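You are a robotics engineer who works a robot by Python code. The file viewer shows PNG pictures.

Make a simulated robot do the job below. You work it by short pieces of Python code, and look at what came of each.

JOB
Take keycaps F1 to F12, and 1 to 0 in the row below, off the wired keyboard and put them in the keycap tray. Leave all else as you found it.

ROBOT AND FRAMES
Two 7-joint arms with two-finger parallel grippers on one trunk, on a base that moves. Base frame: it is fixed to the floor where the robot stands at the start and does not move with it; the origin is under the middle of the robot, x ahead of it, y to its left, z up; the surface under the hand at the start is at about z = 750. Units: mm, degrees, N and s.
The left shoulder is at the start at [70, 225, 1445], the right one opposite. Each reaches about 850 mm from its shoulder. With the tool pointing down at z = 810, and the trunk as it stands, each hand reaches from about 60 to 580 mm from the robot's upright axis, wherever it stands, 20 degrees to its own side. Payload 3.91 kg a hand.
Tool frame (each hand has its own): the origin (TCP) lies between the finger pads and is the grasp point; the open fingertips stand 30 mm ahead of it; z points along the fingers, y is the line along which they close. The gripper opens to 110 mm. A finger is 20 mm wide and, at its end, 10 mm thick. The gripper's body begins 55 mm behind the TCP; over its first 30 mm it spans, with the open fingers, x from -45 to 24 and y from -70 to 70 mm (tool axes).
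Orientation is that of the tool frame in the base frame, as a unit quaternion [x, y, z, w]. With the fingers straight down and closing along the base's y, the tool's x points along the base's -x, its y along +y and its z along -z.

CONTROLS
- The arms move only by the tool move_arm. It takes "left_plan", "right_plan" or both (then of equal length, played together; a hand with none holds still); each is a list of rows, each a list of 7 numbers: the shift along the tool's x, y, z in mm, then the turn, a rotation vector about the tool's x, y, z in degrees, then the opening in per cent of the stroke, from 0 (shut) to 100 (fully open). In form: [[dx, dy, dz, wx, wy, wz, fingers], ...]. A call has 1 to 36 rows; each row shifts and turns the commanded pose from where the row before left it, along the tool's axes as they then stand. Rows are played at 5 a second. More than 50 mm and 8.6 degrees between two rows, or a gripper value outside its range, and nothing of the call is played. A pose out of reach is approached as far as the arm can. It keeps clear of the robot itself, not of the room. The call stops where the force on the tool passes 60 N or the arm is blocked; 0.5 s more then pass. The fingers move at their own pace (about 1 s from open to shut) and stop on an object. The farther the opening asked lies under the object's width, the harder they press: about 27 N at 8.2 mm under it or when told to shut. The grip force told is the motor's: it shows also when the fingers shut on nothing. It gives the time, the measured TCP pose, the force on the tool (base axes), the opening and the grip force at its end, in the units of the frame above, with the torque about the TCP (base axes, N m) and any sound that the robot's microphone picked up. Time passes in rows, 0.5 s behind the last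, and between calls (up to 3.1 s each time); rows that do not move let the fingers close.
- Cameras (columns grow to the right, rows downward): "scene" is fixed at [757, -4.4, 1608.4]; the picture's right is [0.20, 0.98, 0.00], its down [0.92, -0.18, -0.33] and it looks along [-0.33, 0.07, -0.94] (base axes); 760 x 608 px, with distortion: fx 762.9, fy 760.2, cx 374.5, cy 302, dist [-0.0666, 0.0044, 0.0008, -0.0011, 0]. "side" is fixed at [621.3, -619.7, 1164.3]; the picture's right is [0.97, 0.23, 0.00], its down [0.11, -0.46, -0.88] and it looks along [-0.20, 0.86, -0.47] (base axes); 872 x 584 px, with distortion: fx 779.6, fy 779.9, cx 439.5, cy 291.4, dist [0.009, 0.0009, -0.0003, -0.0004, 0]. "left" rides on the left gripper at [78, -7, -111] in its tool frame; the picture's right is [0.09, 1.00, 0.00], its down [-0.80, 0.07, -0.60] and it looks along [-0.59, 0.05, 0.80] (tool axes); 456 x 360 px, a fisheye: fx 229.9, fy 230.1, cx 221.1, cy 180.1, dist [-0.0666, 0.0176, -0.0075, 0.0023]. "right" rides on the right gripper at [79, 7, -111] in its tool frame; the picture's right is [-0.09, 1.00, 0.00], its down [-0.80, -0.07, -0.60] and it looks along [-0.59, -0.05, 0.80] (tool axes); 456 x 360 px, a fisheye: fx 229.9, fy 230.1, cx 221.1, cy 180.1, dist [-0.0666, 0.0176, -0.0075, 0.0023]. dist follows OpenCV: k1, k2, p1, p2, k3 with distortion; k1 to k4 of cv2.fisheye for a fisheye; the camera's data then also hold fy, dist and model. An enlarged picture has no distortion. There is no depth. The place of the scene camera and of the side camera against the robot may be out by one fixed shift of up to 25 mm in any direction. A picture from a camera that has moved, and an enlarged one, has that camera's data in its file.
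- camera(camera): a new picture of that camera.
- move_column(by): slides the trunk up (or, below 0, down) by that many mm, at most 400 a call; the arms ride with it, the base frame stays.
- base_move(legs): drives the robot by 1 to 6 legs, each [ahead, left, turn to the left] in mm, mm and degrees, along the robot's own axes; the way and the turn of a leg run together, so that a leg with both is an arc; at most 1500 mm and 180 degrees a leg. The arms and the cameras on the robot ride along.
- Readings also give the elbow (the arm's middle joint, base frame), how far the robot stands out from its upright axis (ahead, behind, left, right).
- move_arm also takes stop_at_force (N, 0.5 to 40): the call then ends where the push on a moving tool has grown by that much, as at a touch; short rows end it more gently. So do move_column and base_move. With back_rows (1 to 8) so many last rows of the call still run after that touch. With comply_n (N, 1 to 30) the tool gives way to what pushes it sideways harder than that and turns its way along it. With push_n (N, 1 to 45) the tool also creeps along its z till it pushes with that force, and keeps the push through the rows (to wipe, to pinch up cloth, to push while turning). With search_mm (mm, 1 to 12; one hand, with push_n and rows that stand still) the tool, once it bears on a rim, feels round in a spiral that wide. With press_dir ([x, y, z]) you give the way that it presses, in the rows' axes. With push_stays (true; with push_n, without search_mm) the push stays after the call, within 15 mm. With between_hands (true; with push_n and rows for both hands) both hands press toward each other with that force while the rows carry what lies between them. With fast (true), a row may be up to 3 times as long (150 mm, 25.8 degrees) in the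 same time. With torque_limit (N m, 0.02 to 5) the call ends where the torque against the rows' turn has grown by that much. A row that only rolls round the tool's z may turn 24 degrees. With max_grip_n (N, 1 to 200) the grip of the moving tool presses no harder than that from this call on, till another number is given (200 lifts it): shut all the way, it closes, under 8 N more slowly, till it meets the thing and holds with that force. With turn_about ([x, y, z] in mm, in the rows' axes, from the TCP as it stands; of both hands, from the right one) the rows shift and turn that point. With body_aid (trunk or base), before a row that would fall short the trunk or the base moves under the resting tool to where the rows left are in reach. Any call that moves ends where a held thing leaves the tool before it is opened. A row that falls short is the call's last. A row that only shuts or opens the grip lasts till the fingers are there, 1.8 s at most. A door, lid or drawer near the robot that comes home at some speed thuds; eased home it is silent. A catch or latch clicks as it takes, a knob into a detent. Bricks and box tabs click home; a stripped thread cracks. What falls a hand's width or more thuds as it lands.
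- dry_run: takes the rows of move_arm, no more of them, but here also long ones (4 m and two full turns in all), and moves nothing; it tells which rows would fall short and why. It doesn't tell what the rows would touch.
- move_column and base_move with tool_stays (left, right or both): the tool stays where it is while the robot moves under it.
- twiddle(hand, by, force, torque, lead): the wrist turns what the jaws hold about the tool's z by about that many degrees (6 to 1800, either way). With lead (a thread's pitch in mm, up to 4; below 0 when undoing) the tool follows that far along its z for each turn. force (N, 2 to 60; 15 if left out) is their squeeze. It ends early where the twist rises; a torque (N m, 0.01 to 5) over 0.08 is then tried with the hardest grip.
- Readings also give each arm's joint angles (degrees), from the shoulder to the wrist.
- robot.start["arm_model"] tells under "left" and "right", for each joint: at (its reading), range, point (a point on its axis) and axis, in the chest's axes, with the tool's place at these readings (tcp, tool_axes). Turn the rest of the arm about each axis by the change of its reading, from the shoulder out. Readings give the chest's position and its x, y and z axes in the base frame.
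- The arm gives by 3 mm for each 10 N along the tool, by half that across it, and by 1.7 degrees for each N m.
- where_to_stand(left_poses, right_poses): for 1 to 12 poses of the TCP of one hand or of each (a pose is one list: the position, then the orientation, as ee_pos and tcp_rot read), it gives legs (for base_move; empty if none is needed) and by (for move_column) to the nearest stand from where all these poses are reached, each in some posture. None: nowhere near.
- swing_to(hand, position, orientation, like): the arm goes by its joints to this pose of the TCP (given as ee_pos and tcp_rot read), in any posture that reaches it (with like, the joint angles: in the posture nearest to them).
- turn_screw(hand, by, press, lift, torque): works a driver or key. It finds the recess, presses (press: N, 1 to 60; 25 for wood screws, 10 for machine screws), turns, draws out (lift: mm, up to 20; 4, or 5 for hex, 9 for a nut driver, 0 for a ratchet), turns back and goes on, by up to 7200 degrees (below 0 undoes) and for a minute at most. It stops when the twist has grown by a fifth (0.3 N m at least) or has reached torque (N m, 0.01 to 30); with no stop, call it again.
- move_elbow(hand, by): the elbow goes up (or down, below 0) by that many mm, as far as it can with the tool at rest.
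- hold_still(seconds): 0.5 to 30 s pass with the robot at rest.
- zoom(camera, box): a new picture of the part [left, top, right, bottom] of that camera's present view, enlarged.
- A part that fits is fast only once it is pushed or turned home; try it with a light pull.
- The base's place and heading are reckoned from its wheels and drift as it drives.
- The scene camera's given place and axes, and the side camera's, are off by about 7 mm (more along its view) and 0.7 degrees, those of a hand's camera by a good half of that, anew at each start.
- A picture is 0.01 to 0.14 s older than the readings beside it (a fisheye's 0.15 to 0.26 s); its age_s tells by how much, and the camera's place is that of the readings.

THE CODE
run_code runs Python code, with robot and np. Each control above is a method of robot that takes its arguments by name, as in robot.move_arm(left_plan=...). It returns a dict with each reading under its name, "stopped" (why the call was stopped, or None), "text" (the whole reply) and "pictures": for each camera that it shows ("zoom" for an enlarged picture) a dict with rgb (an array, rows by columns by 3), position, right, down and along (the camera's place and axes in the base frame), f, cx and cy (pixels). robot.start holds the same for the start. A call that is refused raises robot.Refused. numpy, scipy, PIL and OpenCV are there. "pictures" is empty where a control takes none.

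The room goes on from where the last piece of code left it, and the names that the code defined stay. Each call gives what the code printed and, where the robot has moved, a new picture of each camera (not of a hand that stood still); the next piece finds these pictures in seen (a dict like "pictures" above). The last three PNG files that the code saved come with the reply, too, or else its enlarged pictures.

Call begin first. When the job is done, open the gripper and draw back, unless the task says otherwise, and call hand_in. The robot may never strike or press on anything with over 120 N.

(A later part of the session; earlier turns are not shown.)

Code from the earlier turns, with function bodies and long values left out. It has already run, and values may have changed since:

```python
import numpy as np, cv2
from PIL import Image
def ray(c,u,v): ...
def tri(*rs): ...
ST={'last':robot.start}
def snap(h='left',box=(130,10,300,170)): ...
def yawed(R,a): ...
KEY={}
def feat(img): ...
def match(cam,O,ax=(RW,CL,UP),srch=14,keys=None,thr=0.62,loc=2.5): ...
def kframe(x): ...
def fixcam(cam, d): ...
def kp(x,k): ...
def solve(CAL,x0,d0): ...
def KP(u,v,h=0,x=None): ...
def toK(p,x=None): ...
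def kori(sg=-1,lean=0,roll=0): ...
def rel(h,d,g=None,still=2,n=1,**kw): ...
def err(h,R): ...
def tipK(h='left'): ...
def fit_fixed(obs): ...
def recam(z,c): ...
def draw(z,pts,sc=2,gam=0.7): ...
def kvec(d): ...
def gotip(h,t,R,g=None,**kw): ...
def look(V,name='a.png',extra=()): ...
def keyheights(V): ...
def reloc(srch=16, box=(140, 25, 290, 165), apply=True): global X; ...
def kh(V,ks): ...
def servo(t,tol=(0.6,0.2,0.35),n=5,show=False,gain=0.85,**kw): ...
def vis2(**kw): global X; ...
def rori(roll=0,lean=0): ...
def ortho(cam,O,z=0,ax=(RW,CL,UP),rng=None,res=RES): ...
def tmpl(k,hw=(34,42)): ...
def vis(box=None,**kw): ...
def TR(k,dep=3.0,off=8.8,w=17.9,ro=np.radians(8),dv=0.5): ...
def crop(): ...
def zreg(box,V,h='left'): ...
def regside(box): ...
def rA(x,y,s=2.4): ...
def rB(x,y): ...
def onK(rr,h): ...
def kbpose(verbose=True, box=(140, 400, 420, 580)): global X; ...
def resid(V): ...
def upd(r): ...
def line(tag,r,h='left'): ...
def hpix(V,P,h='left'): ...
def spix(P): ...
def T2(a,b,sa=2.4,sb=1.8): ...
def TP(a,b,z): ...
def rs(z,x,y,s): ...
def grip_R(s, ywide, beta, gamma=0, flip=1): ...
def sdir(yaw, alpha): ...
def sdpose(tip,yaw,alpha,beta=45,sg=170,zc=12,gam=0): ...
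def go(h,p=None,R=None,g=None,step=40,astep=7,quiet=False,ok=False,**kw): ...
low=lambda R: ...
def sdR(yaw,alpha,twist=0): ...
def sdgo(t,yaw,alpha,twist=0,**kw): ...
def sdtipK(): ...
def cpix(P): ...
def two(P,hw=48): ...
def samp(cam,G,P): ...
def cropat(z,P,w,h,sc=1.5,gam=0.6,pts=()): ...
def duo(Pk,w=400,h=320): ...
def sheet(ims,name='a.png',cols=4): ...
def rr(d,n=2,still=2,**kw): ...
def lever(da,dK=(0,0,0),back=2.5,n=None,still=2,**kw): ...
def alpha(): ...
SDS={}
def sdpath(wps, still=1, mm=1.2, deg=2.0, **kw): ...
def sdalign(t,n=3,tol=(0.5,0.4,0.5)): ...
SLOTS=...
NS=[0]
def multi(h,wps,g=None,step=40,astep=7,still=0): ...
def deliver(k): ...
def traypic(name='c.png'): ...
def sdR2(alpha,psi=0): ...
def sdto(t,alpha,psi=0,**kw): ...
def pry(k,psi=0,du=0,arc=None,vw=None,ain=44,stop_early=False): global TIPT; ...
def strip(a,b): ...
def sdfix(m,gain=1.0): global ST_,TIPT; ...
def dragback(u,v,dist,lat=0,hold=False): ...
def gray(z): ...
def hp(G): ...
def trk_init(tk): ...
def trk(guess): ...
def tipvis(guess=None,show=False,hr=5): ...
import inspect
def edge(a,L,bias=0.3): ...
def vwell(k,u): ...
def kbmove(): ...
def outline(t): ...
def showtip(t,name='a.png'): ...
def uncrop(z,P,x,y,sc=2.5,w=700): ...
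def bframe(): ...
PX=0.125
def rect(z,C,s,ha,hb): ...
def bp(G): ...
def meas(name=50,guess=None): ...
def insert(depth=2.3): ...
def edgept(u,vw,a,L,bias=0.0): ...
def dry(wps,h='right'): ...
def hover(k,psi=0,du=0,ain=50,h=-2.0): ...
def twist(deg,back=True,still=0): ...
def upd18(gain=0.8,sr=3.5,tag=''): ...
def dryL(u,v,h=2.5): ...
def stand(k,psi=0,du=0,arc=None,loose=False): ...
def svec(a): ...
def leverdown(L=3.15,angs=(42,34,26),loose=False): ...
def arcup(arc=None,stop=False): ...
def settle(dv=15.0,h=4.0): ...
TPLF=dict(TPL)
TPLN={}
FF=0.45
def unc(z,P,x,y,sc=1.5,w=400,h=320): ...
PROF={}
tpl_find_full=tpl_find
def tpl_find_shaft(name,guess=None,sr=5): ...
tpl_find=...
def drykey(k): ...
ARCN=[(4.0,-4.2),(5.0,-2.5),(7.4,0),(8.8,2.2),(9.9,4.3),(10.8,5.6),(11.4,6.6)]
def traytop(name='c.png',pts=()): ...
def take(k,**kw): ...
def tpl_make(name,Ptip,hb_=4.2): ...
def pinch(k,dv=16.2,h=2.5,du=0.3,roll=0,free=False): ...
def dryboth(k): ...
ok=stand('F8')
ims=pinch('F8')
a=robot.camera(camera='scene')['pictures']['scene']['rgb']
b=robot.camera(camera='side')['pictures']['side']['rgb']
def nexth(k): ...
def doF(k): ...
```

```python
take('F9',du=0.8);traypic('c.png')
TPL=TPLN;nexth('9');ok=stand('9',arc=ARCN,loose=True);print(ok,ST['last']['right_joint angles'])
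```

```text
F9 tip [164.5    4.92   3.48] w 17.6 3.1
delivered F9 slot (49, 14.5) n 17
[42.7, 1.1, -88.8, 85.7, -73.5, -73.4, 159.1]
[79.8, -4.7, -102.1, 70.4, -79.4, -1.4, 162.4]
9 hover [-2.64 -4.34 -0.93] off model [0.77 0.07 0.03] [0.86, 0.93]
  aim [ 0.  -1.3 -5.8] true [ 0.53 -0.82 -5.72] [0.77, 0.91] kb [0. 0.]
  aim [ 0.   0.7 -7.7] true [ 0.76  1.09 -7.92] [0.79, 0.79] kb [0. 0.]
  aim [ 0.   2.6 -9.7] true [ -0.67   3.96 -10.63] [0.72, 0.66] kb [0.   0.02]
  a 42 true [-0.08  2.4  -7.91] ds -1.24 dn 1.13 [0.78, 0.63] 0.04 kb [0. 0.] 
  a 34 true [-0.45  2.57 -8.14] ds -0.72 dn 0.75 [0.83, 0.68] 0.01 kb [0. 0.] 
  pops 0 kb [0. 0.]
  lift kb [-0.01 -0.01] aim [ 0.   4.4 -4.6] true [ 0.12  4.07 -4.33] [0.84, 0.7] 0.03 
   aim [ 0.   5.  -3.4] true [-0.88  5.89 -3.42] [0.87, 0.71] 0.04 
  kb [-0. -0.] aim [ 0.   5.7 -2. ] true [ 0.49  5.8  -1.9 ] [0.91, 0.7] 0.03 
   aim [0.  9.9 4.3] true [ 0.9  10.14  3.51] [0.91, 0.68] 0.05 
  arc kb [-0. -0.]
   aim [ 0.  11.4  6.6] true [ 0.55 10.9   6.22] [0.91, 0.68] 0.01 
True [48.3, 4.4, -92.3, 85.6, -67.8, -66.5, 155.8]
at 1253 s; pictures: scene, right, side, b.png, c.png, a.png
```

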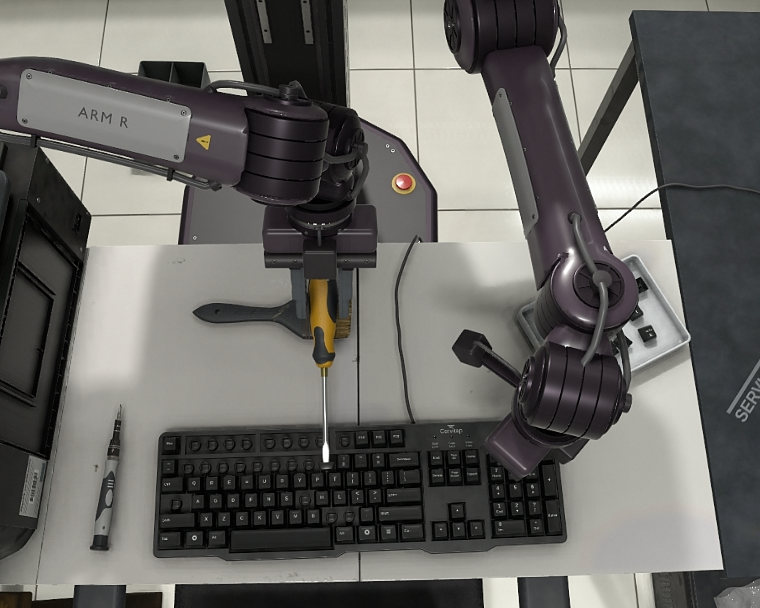

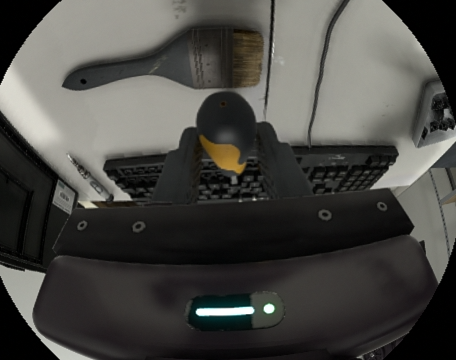

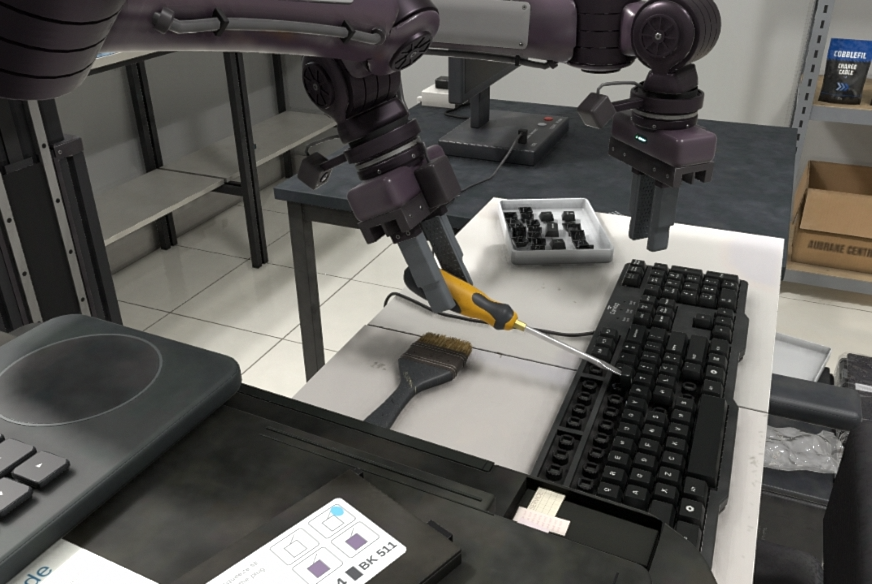

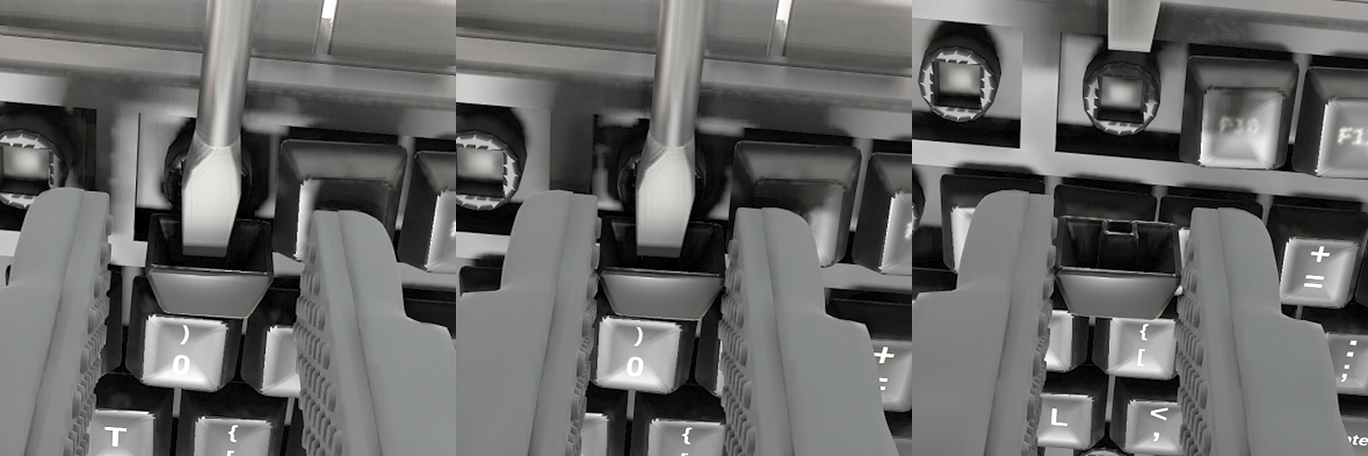

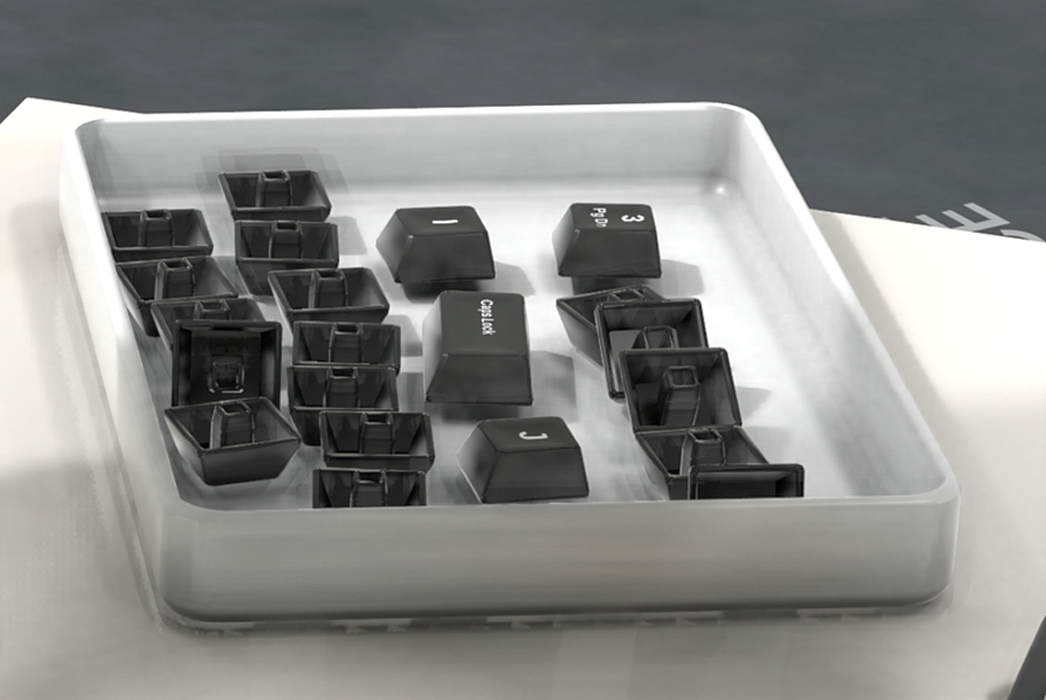

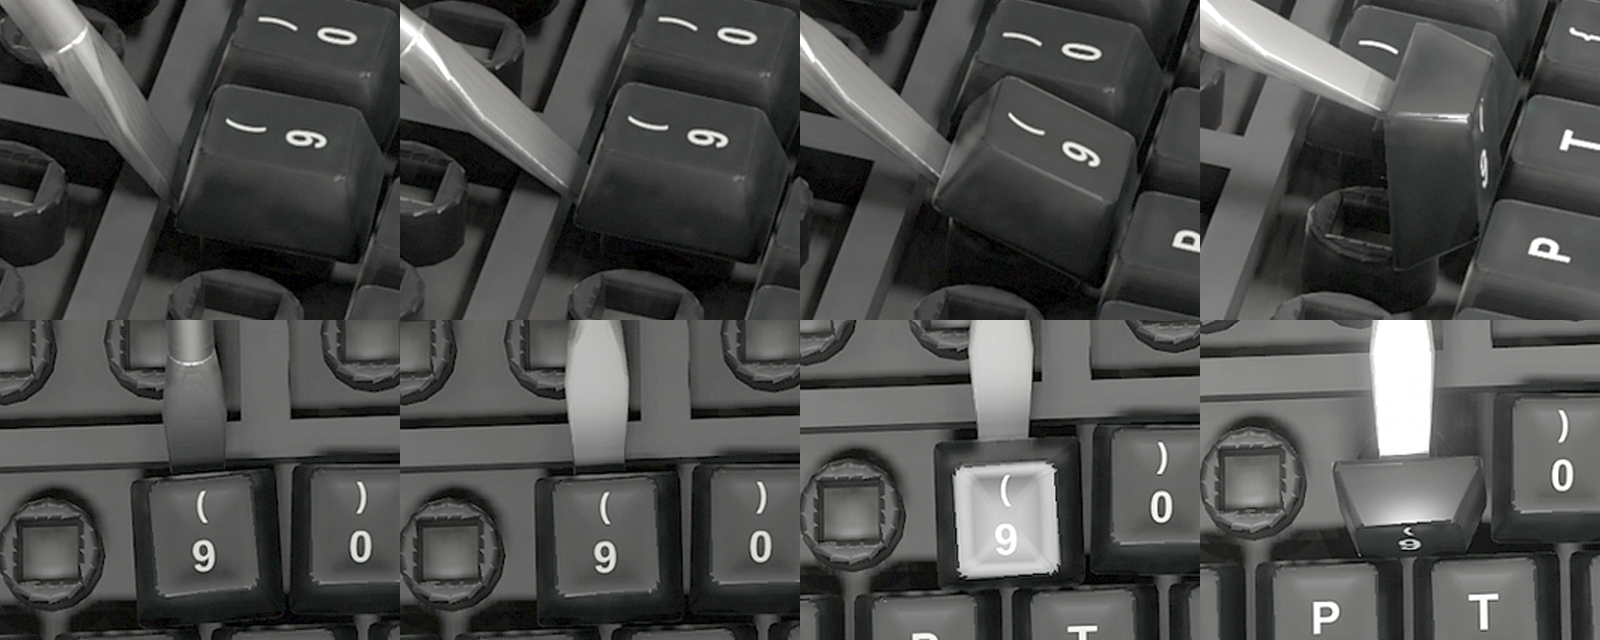

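```python
u,vw=SDS['u'],SDS['vw'];sdpath([(u,vw+12.3,7.2,18)],still=2);upd18(1,tag=str(kbmove()));Image.fromarray(duo([u,vw+12,0])).save('a.png')
```

```text
[0. 0.] aim [ 0.  12.3  7.2] true [-0.12 12.3   7.7 ] [0.9, 0.69] 0.05
at 1254 s; pictures: scene, side, a.png
```

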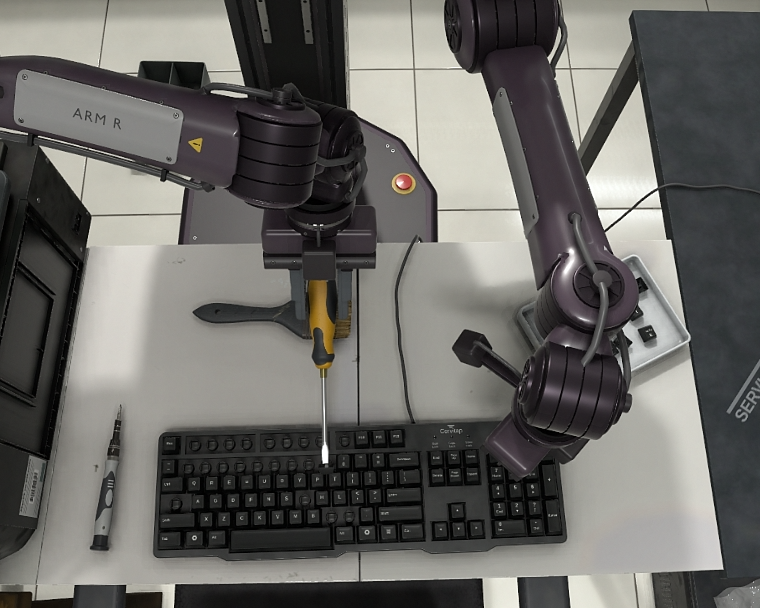

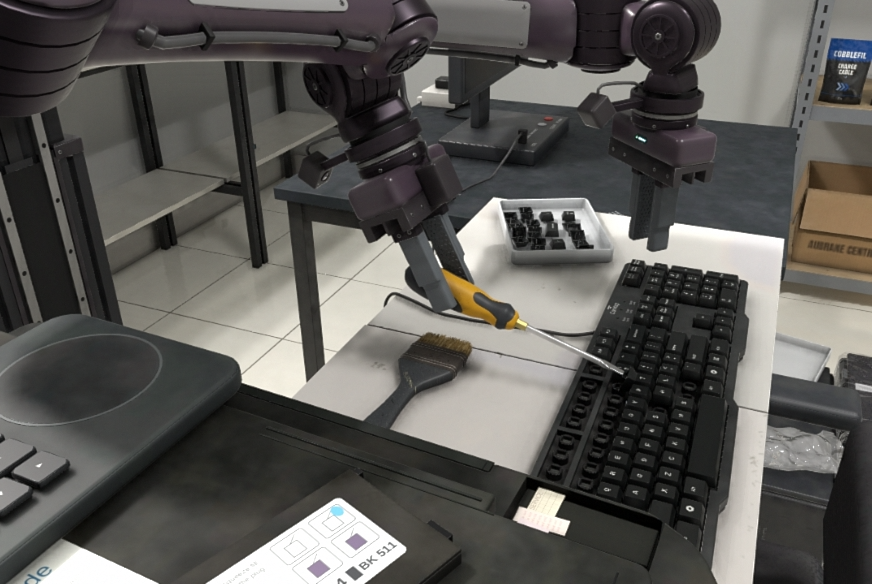

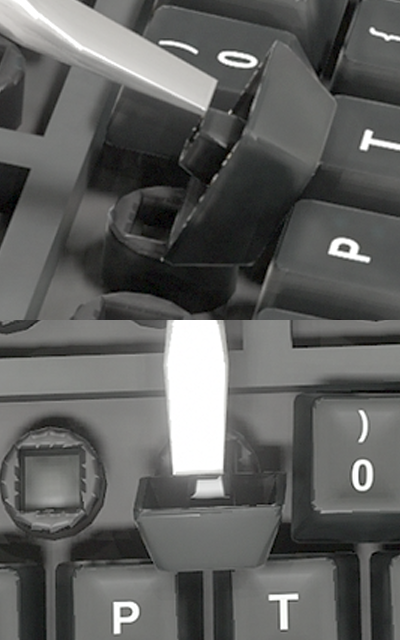

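```python
SLOTS[NS[0]:]=[(90,108,774),(68,108,774),(46,108,774),(24,109,774),(24,13,774),(12,60,774)]
ARCN=[(4.0,-4.2),(5.0,-2.5),(7.4,0),(8.8,2.2),(9.9,4.3),(11.0,5.9),(12.0,7.2)]
take('9',dv=15.0,h=2.5,du=0.9,free=True)
nexth('0');ok=stand('0',arc=ARCN,loose=True);print(ok,ST['last']['right_joint angles'])
```

```text
9 tip [143.21  27.9    2.45] w 17.4 6.6
delivered 9 slot (90, 108) n 18
[38.8, 6.6, -84.1, 89.1, -67.1, -76.5, 147.6]
[76.8, -8.4, -99.9, 64.5, -80.7, -4.1, 160.4]
0 hover [-1.26 -2.2  -0.8 ] off model [-0.64  0.52 -0.19] [0.83, 0.89]
  aim [ 0.  -1.3 -5.8] true [ 0.   -1.86 -5.26] [0.82, 0.84] kb [ 0. -0.]
  aim [ 0.   0.7 -7.7] true [-1.24  0.89 -7.57] [0.82, 0.84] kb [-0.  0.]
  aim [ 0.   2.6 -9.7] true [ 0.18  3.16 -9.78] [0.8, 0.78] kb [0.   0.01]
  a 42 true [ 0.66  3.68 -9.26] ds 0.61 dn 0.98 [0.74, 0.63] 0.04 kb [0. 0.] 
  a 34 true [-0.77  2.51 -8.32] ds -0.67 dn 0.56 [0.85, 0.68] 0.06 kb [-0. -0.] 
  pops 0 kb [-0.  0.]
  lift kb [-0.01 -0.02] aim [ 0.   4.4 -4.6] true [ 0.05  4.34 -4.46] [0.85, 0.65] 0.0 
   aim [ 0.   5.  -3.4] true [-0.09  5.5  -3.1 ] [0.85, 0.65] 0.06 
  kb [-0. -0.] aim [ 0.   5.7 -2. ] true [-0.28  6.82 -1.61] [0.87, 0.67] 0.01 
   aim [0.  9.9 4.3] true [0.36 9.92 3.59] [0.86, 0.64] 0.02 
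  arc kb [0. 0.]
   aim [ 0.  12.   7.2] true [ 0.76 10.92  7.01] [0.87, 0.66] 0.05 
True [47.6, 0.7, -91.3, 81.7, -68.4, -67.0, 155.4]
at 1299 s; pictures: scene, right, side, b.png, c.png, a.png
```

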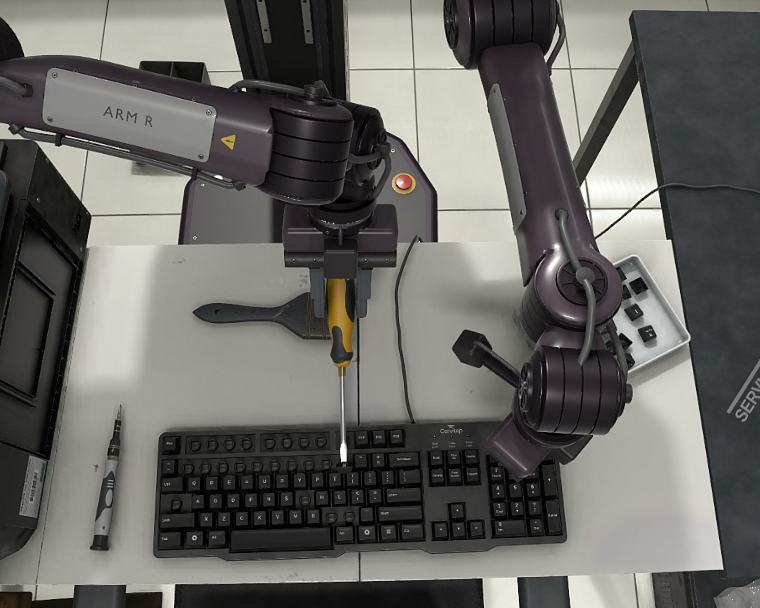

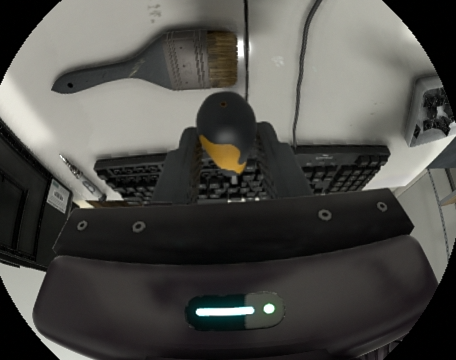

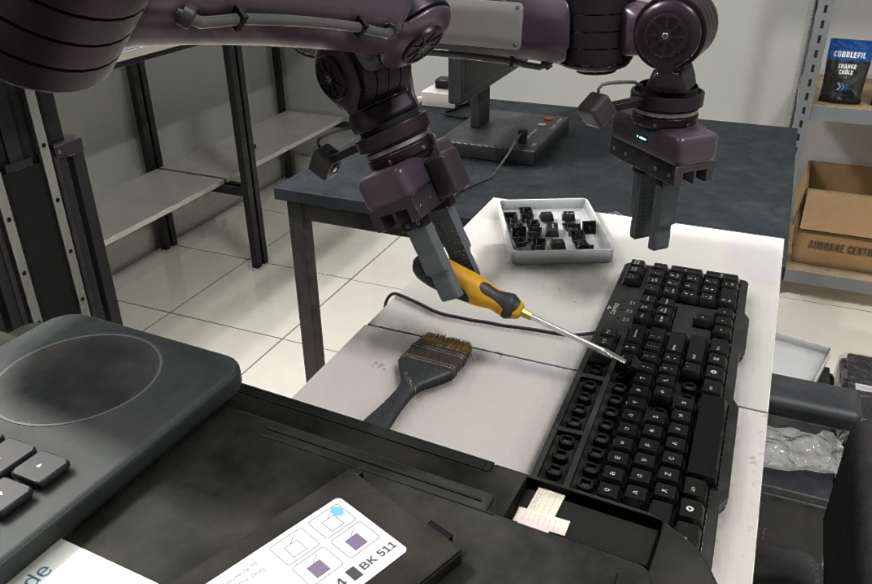

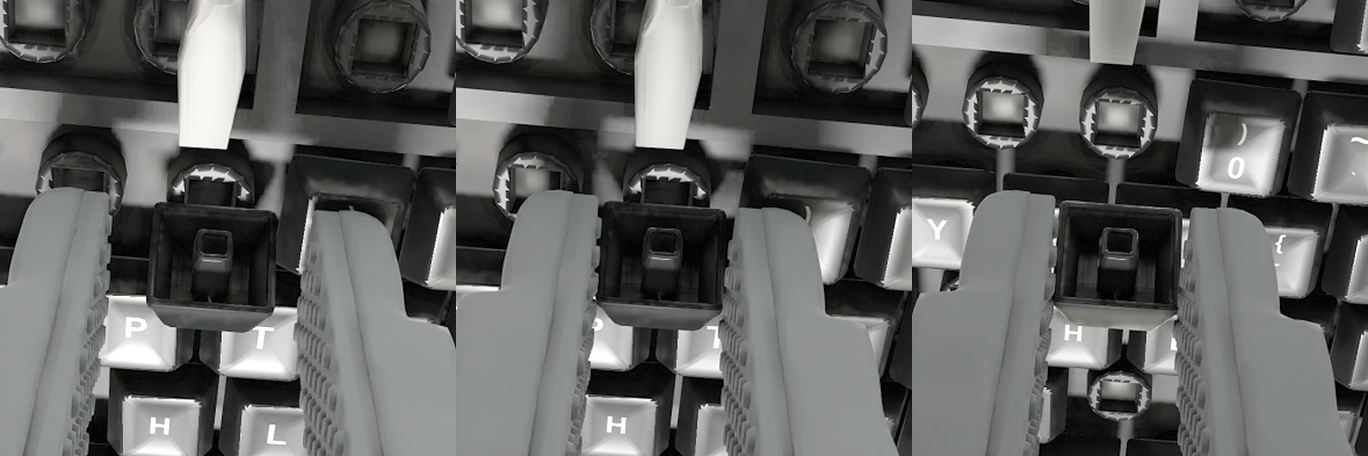

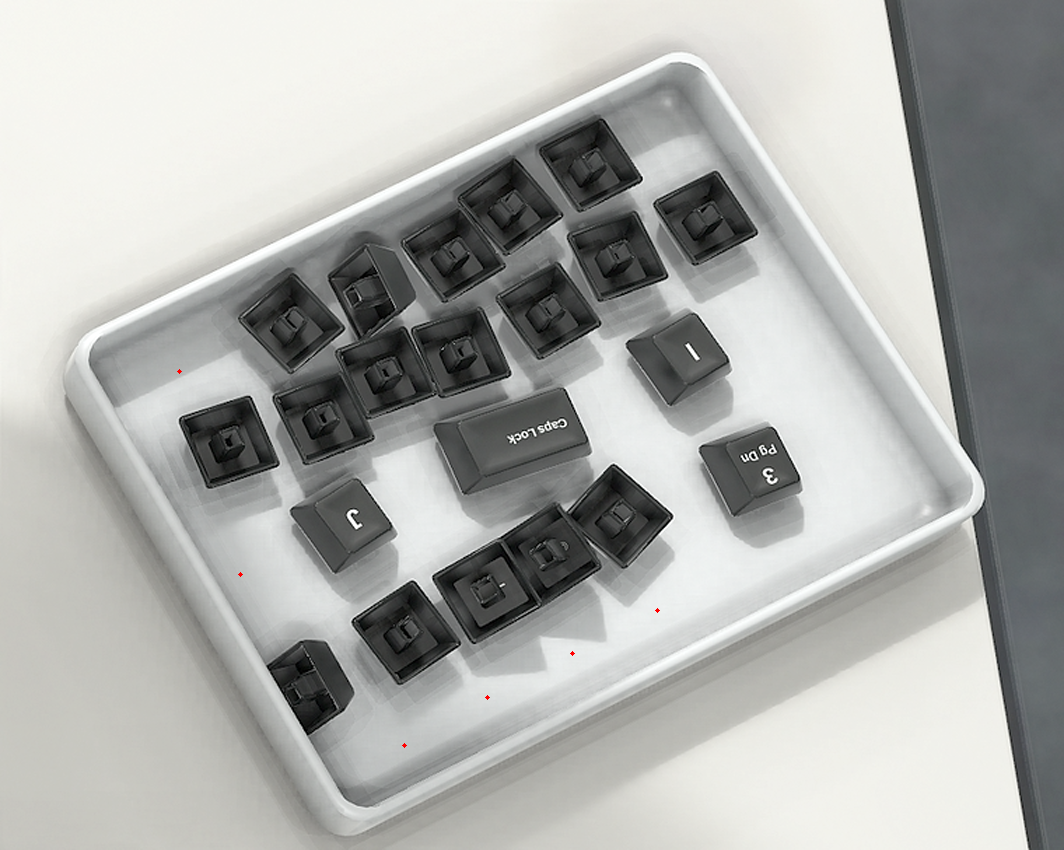

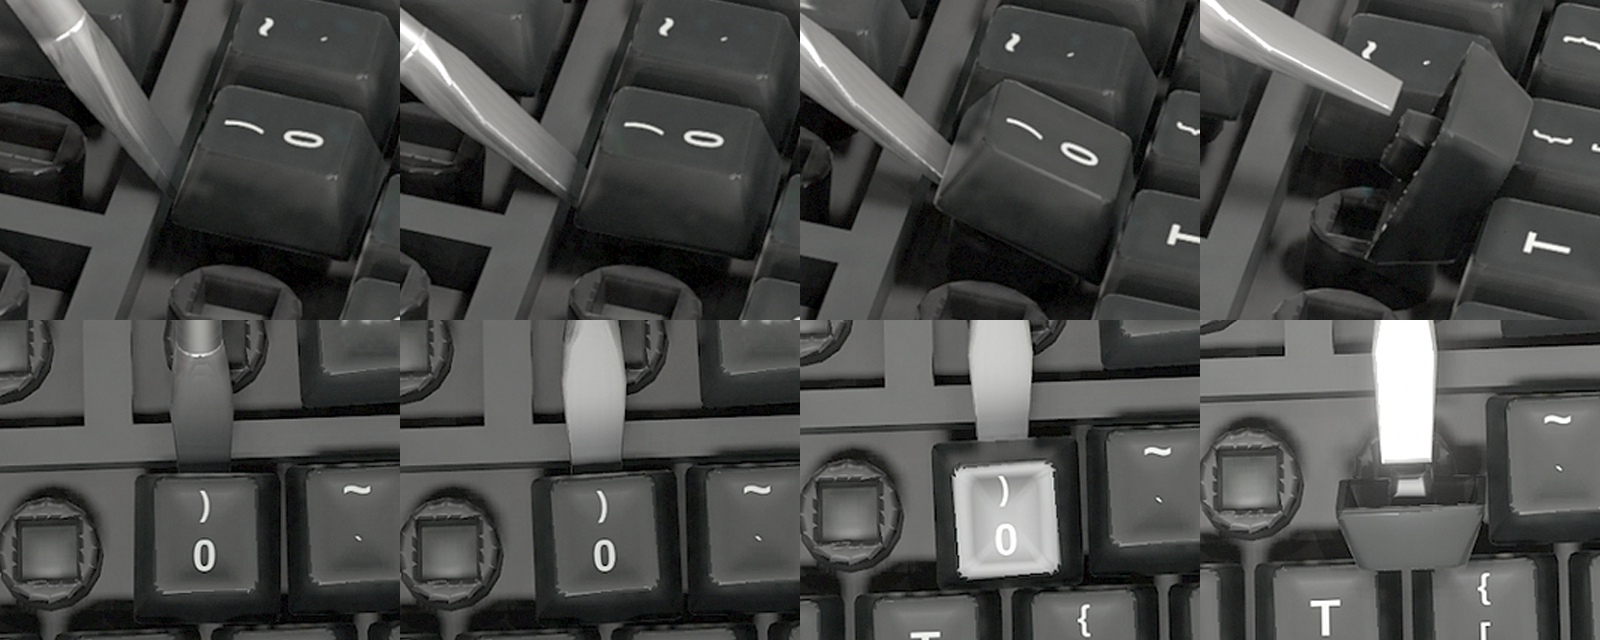

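```python
take('0',dv=15.0,h=2.5,du=1.0,free=True);traypic('c.png');kbpose()
TPL=TPLF;nexth('F10');u=193;vw=vwell('F10',u);SDS.update(u=u,vw=vw)
sdto([u,vw-2.8,-2],50,step=4);rel('right',[0,0,0],still=2);SDS['t']=meas(50)
CAL2={};ims=[]
for a_ in (50,42,34,26,18):
    if a_!=50: SDS['t']=SDS['t']-svec(a_)[0]*FF;sdpath([(u,vw-2.2,-2.5,a_)],still=3,deg=2.7)
    m,qs,e=tpl_find(a_,SDS['t']);print(a_,m-[u,vw,0],qs,e,ST['last']['right_joint angles'])
    s,y,n=bframe();Pc=KP(*m)-s*14;zz=two(Pc);CAL2[a_]=dict(z=zz,f=(s,y,n),m=m,P=KP(*m))
    P=CAL2[a_]['P'];pts=outline(m)[:2]
    ims.append(np.vstack([cropat(zz[1],P,300,300,4,0.7,pts),cropat(zz[0],P,300,300,4,0.7,pts)]))
sheet(ims,cols=5)
```

```text
0 tip [163.85  28.9    2.91] w 17.1 5.7
delivered 0 slot (68, 108) n 19
kb 36 [-0. -0. -0.] 0.04 off start [-3.61  9.5 ] [ -4.09 -10.1 ]
[46.1, 0.9, -91.4, 84.8, -73.3, -69.7, 160.6]
[77.5, -10.4, -101.1, 67.7, -80.0, -3.1, 165.6]
50 [-0.96 -2.49 -0.6 ] [0.85, 0.65] 0.06 [76.5, -14.0, -102.5, 61.9, -79.2, -2.7, 163.6]
42 [-1.96 -0.51 -2.47] [0.67, 0.59] 0.02 [74.9, -12.2, -105.1, 71.1, -75.9, -13.0, 171.3]
34 [-0.82  0.08 -3.51] [0.68, 0.65] 0.02 [66.1, -10.5, -100.7, 75.0, -78.8, -31.7, 173.0]
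26 [-0.33 -0.17 -3.31] [0.7, 0.68] 0.01 [57.4, -9.0, -99.3, 77.4, -78.2, -49.1, 173.1]
18 [-1.17 -0.67 -2.63] [0.82, 0.58] 0.1 [53.0, -9.0, -103.4, 77.8, -72.8, -60.5, 172.6]
at 1335 s; pictures: scene, right, side, b.png, c.png, a.png
```

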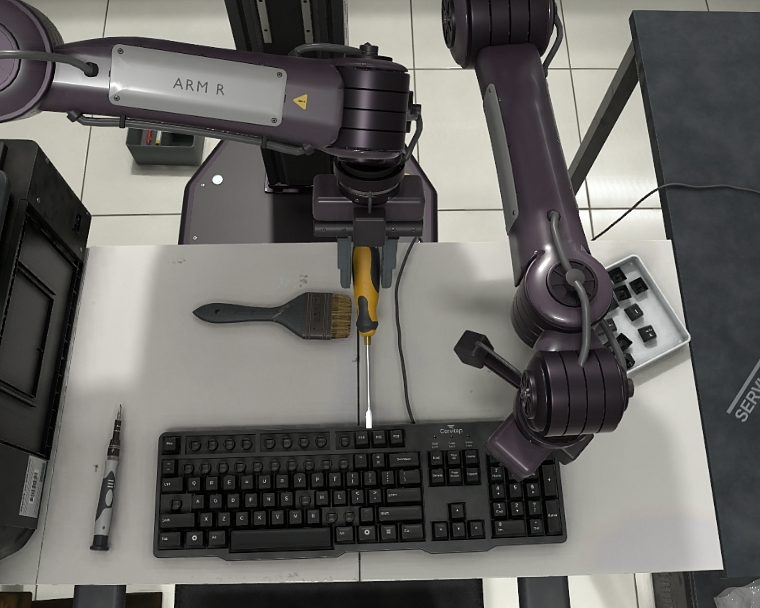

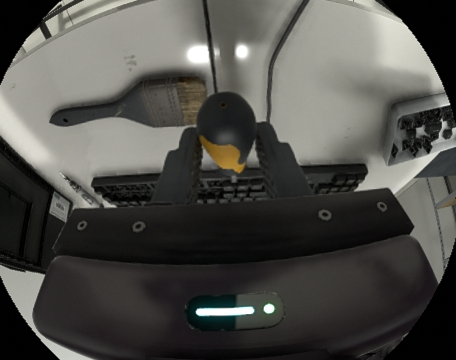

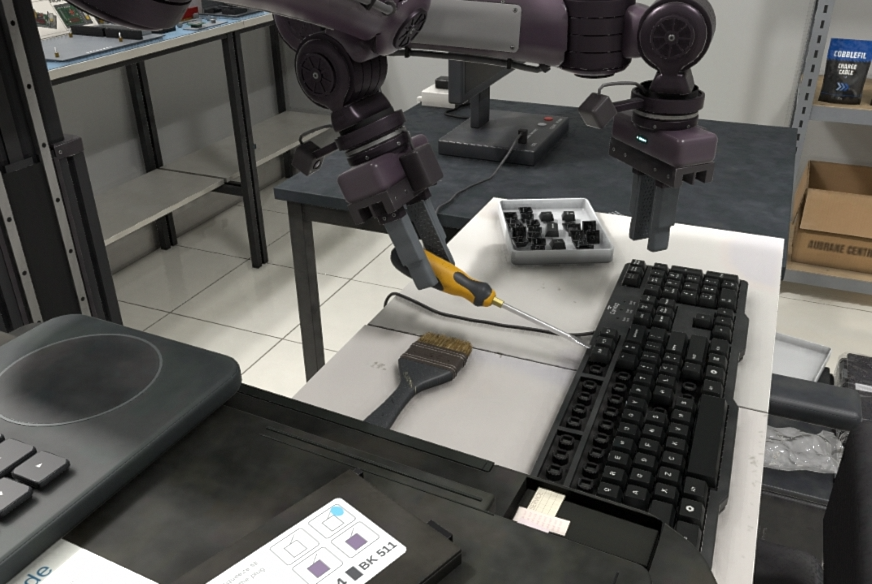

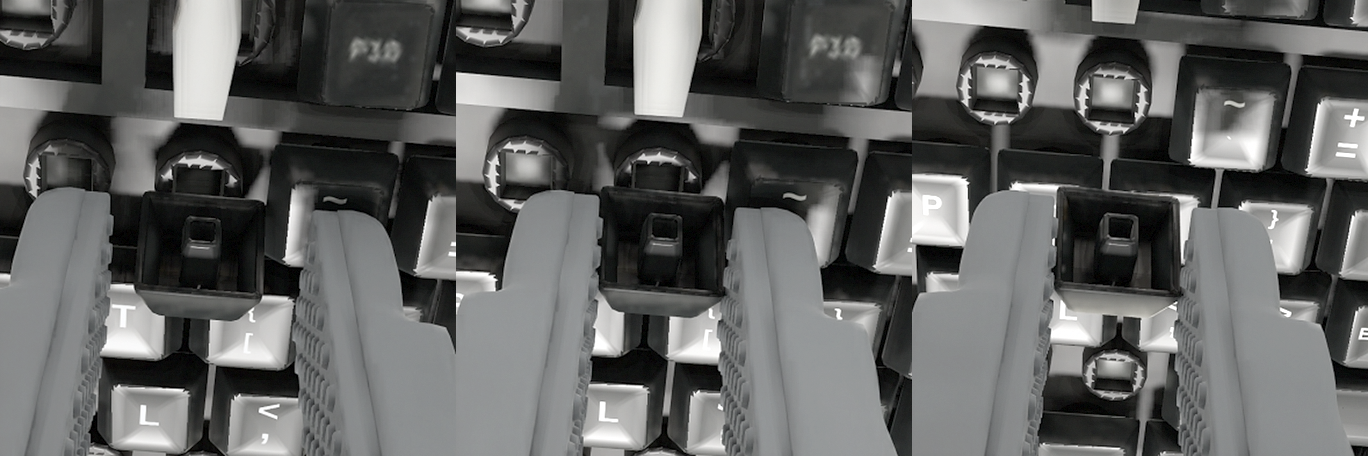

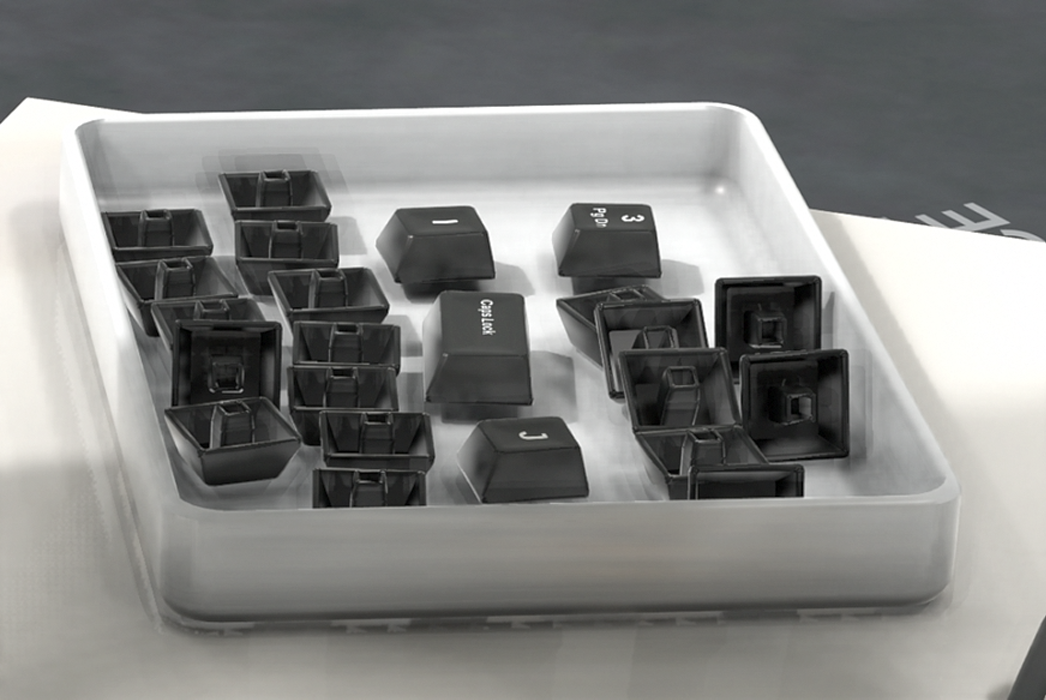

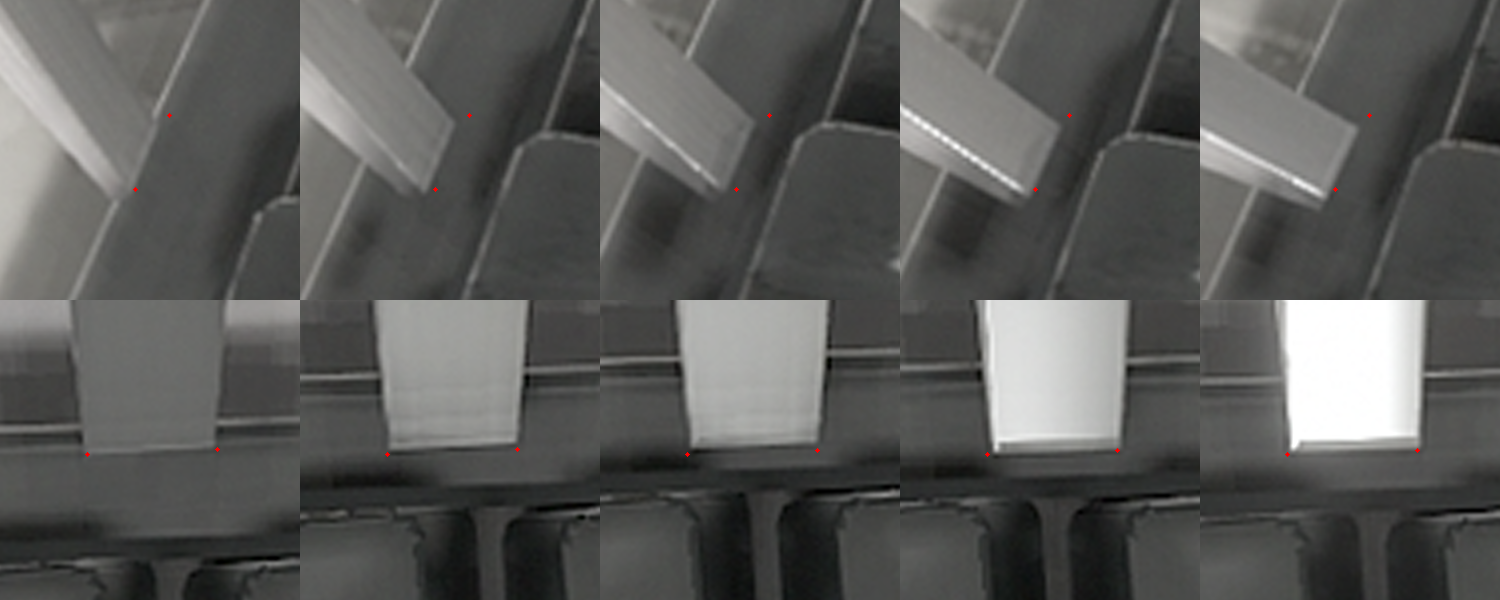

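```python
man={50:((144.5,155.5),(151,149.5)),42:((140,157),(153.5,145.5)),34:((139.5,157),(155.5,145)),26:((144,160),(157,149)),18:((142,162.5),(155.5,149.5))}
TPL2={}
for a_,(sd_,sc_) in man.items():
    c=CAL2[a_];za,zb=c['z'];P=c['P'];s=c['f'][0]
    Pt,e=tri(ray(zb,*uncrop(zb,P,*sd_,sc=4,w=300)),ray(za,*uncrop(za,P,*sc_,sc=4,w=300)));print(a_,toK(Pt)-c['m'],e)
    C=Pt-s*17;T=[]
    for z in (za,zb):
        G,b=rect(z,C,s,12,8);H=bp(G);ca,cb=G.shape[0]//2,G.shape[1]//2;ha,hb=int(7.5/PX),int(3.4/PX)
        T.append(H[ca-ha:ca+ha+1,cb-hb:cb+hb+1].copy())
    TPL2[a_]=T
TPL=TPL2;FF=0.15
sdpath([(u,vw-5,6,18)],mm=3,still=0)
doF('F10')
```

```text
50 [-0.08 -0.18 -0.18] [0.07, 0.07]
42 [ 0.04 -0.38 -0.36] [0.05, 0.05]
34 [ 0.12 -0.42 -0.41] [0.05, 0.05]
26 [ 0.17 -0.25 -0.54] [0.05, 0.05]
18 [ 0.13 -0.29 -0.66] [0.08, 0.08]
[53.0, -8.0, -100.6, 79.4, -75.5, -61.7, 172.8]
[76.8, -10.6, -100.0, 66.6, -81.3, -4.1, 164.3]
Traceback (most recent call last):
  File "code133", line 8, in doF
    nexth(k);ok=stand(k);print(ok)
                ~~~~~^^^
  File "code101", line 24, in stand
    hover(k,psi,du);ims=[insert()]
    ~~~~~^^^^^^^^^^
  File "code97", line 18, in hover
    m=meas(ain);off=m-sdtipK();print(k,'hover',np.round(m-[u,vw,0],2),'off model',np.round(off,2),SDS['qs']);assert np.linalg.norm(off)<4.5
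  File "code89", line 4, in meas
    t,qs,e=tpl_find(name,guess);assert min(qs)>0.55 and e<0.6,(t,qs,e);SDS['qs']=qs;return t
                                       ^^^^^^^^^^^^^^^^^^^^^^
AssertionError: (array([182.02, -12.87,  -2.94]), [0.97, 0.47], 0.02)
at 1344 s; pictures: scene, right, side, 2479_zoom.png, 2483_zoom.png, 2484_zoom.png
```

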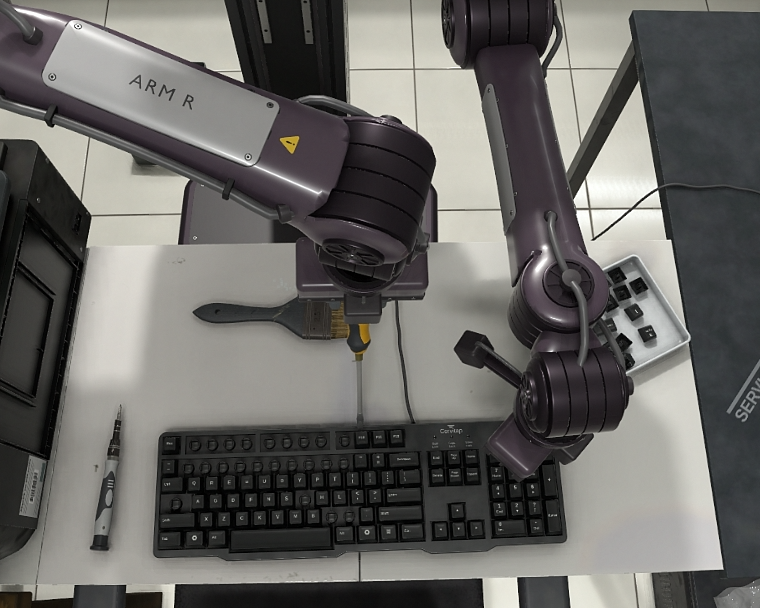

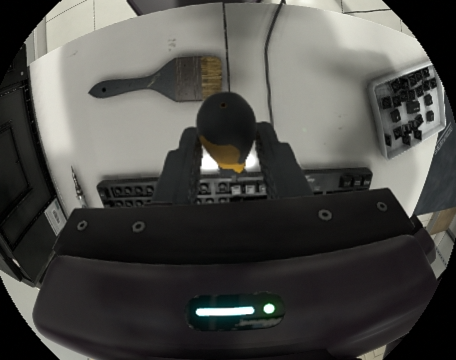

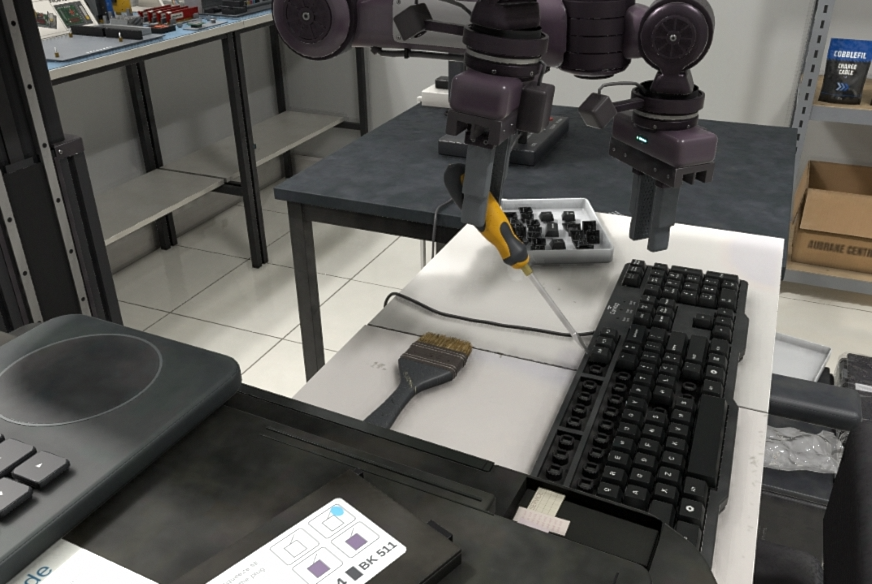

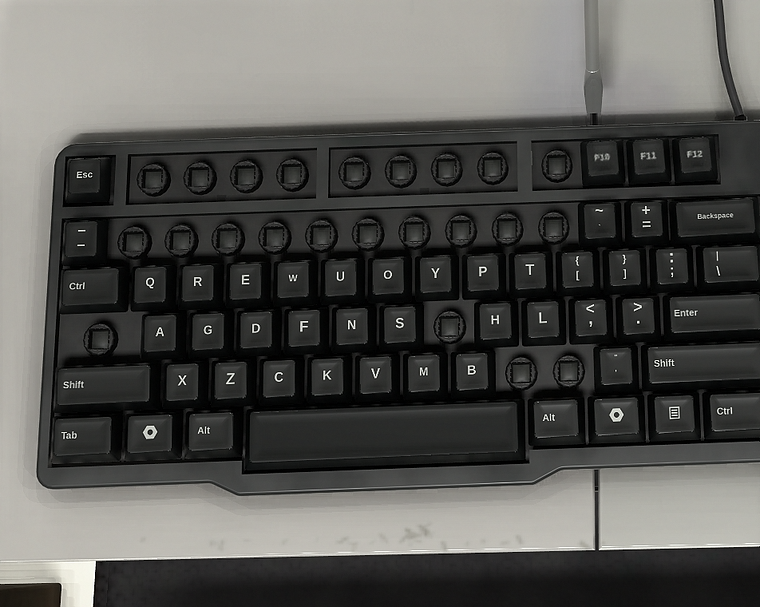

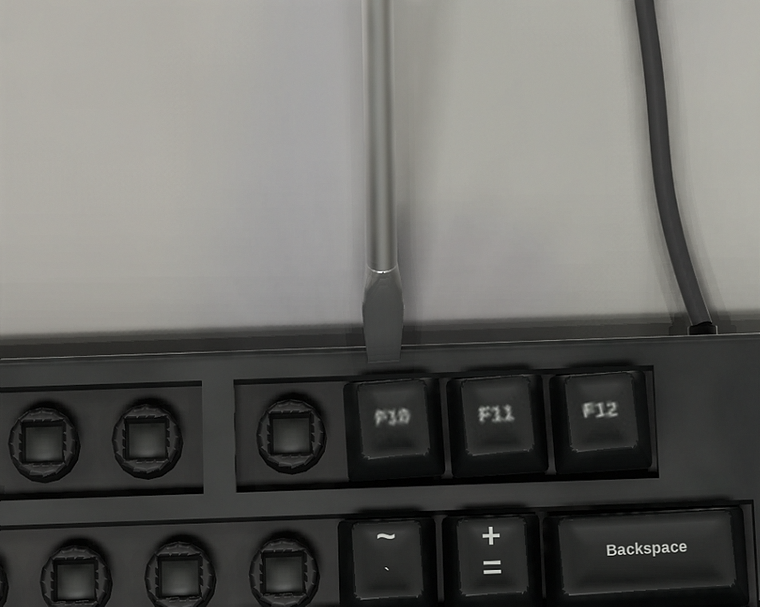

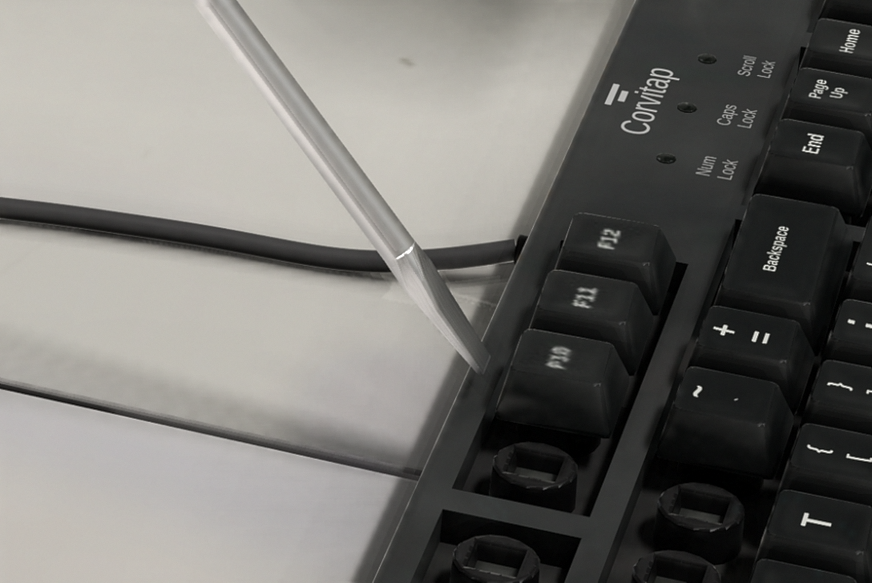

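```python
PROFN=PROF;PROF={}
for a_,(sd_,sc_) in man.items():
    c=CAL2[a_];za,zb=c['z'];P=c['P'];s=c['f'][0]
    Pt,e=tri(ray(zb,*uncrop(zb,P,*sd_,sc=4,w=300)),ray(za,*uncrop(za,P,*sc_,sc=4,w=300)))
    G,b=rect(zb,Pt-s*46,s,7,3.4);PROF[a_]=np.median(G,0).astype(np.float32)
src=inspect.getsource(tpl_find_shaft).replace('rect(zb,C2,s,7,4.0+sr);pr=G.mean(0)','rect(zb,C2,s,7,3.4+sr);pr=np.median(G,0)');exec(src)
def tpl_find(name,guess=None,sr=5):
    A=tpl_find_full(name,guess,sr);B=tpl_find_shaft(name,guess,sr);d=np.linalg.norm(A[0]-B[0])
    if d<0.7 and A[2]<0.11: return (A[0]+B[0])/2,[A[1][0],max(A[1][1],B[1][1],0.7)],round(float(d)/4,2)
    print('   (trackers differ',np.round(A[0]-B[0],2),A[1:],B[1],')')
    return B if (B[1][1]>A[1][1] or A[2]>0.1) else A
print(tpl_find_full(50),tpl_find_shaft(50))
ok=stand('F10');print(ok)
if ok: settle()
print(ST['last']['right_joint angles']);print(dryL(SDS['u'],SDS['vw']+16.2))
```

```text
(array([182.02, -12.87,  -2.94]), [0.97, 0.47], 0.02) (array([182.05, -12.87,  -2.84]), [0.96, 0.83], 0.0)
F10 hover [ 0.76 -3.96 -2.16] off model [-0.71 -0.61 -0.46] [0.64, 1.0]
   (trackers differ [-0.05  0.03  0.18] ([0.96, 0.96], 0.111) [0.95, 0.97] )
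  aim [ 0.  -1.3 -5.8] true [-1.28 -1.73 -5.98] [0.95, 0.97] kb [0. 0.]
  aim [ 0.   0.7 -7.7] true [-0.14  0.89 -7.39] [0.73, 0.99] kb [-0. -0.]
  aim [ 0.   2.6 -9.7] true [ 0.3   2.8  -9.46] [0.64, 0.95] kb [ 0. -0.]
  a 42 true [-0.29  3.12 -9.62] ds 0.44 dn 0.34 [0.69, 0.98] 0.1 kb [0. 0.] 
   >> 1353.7 heard: pop
  twisted 8
  a 34 true [ 0.55  3.16 -8.87] ds 0.18 dn 0.47 [0.71, 0.98] 0.06 kb [0.02 0.03] 
  pops 1 kb [0.02 0.03]
  lift kb [-0.01 -0.02] aim [ 0.   4.4 -4.6] true [-0.4   3.25 -4.36] [0.83, 1.0] 0.03 
   >> 1357.3 heard: click
   aim [ 0.   5.  -3.4] true [ 2.45  5.21 -3.51] [0.93, 0.96] 0.05 
  kb [0.02 0.24] aim [ 0.   5.7 -2. ] true [-1.03  6.14 -1.53] [0.96, 0.85] 0.11 
   (trackers differ [-0.03  0.46  1.25] ([0.92, 0.74], 0.2) [0.92, 0.95] )
   aim [ 0.  10.6  2.5] true [-0.75 11.75  4.65] [0.92, 0.95] 0.0 
  arc kb [0. 0.]
   (trackers differ [-0.01  0.37  1.28] ([0.87, 0.7], 0.18) [0.86, 0.94] )
   aim [ 0. 15.  4.] true [ 0.36 16.42  5.63] [0.86, 0.94] 0.0 
True
[41.6, -0.9, -89.0, 81.0, -63.7, -73.6, 149.1]
every row is in reach
at 1363 s; pictures: scene, right, side, a.png
```

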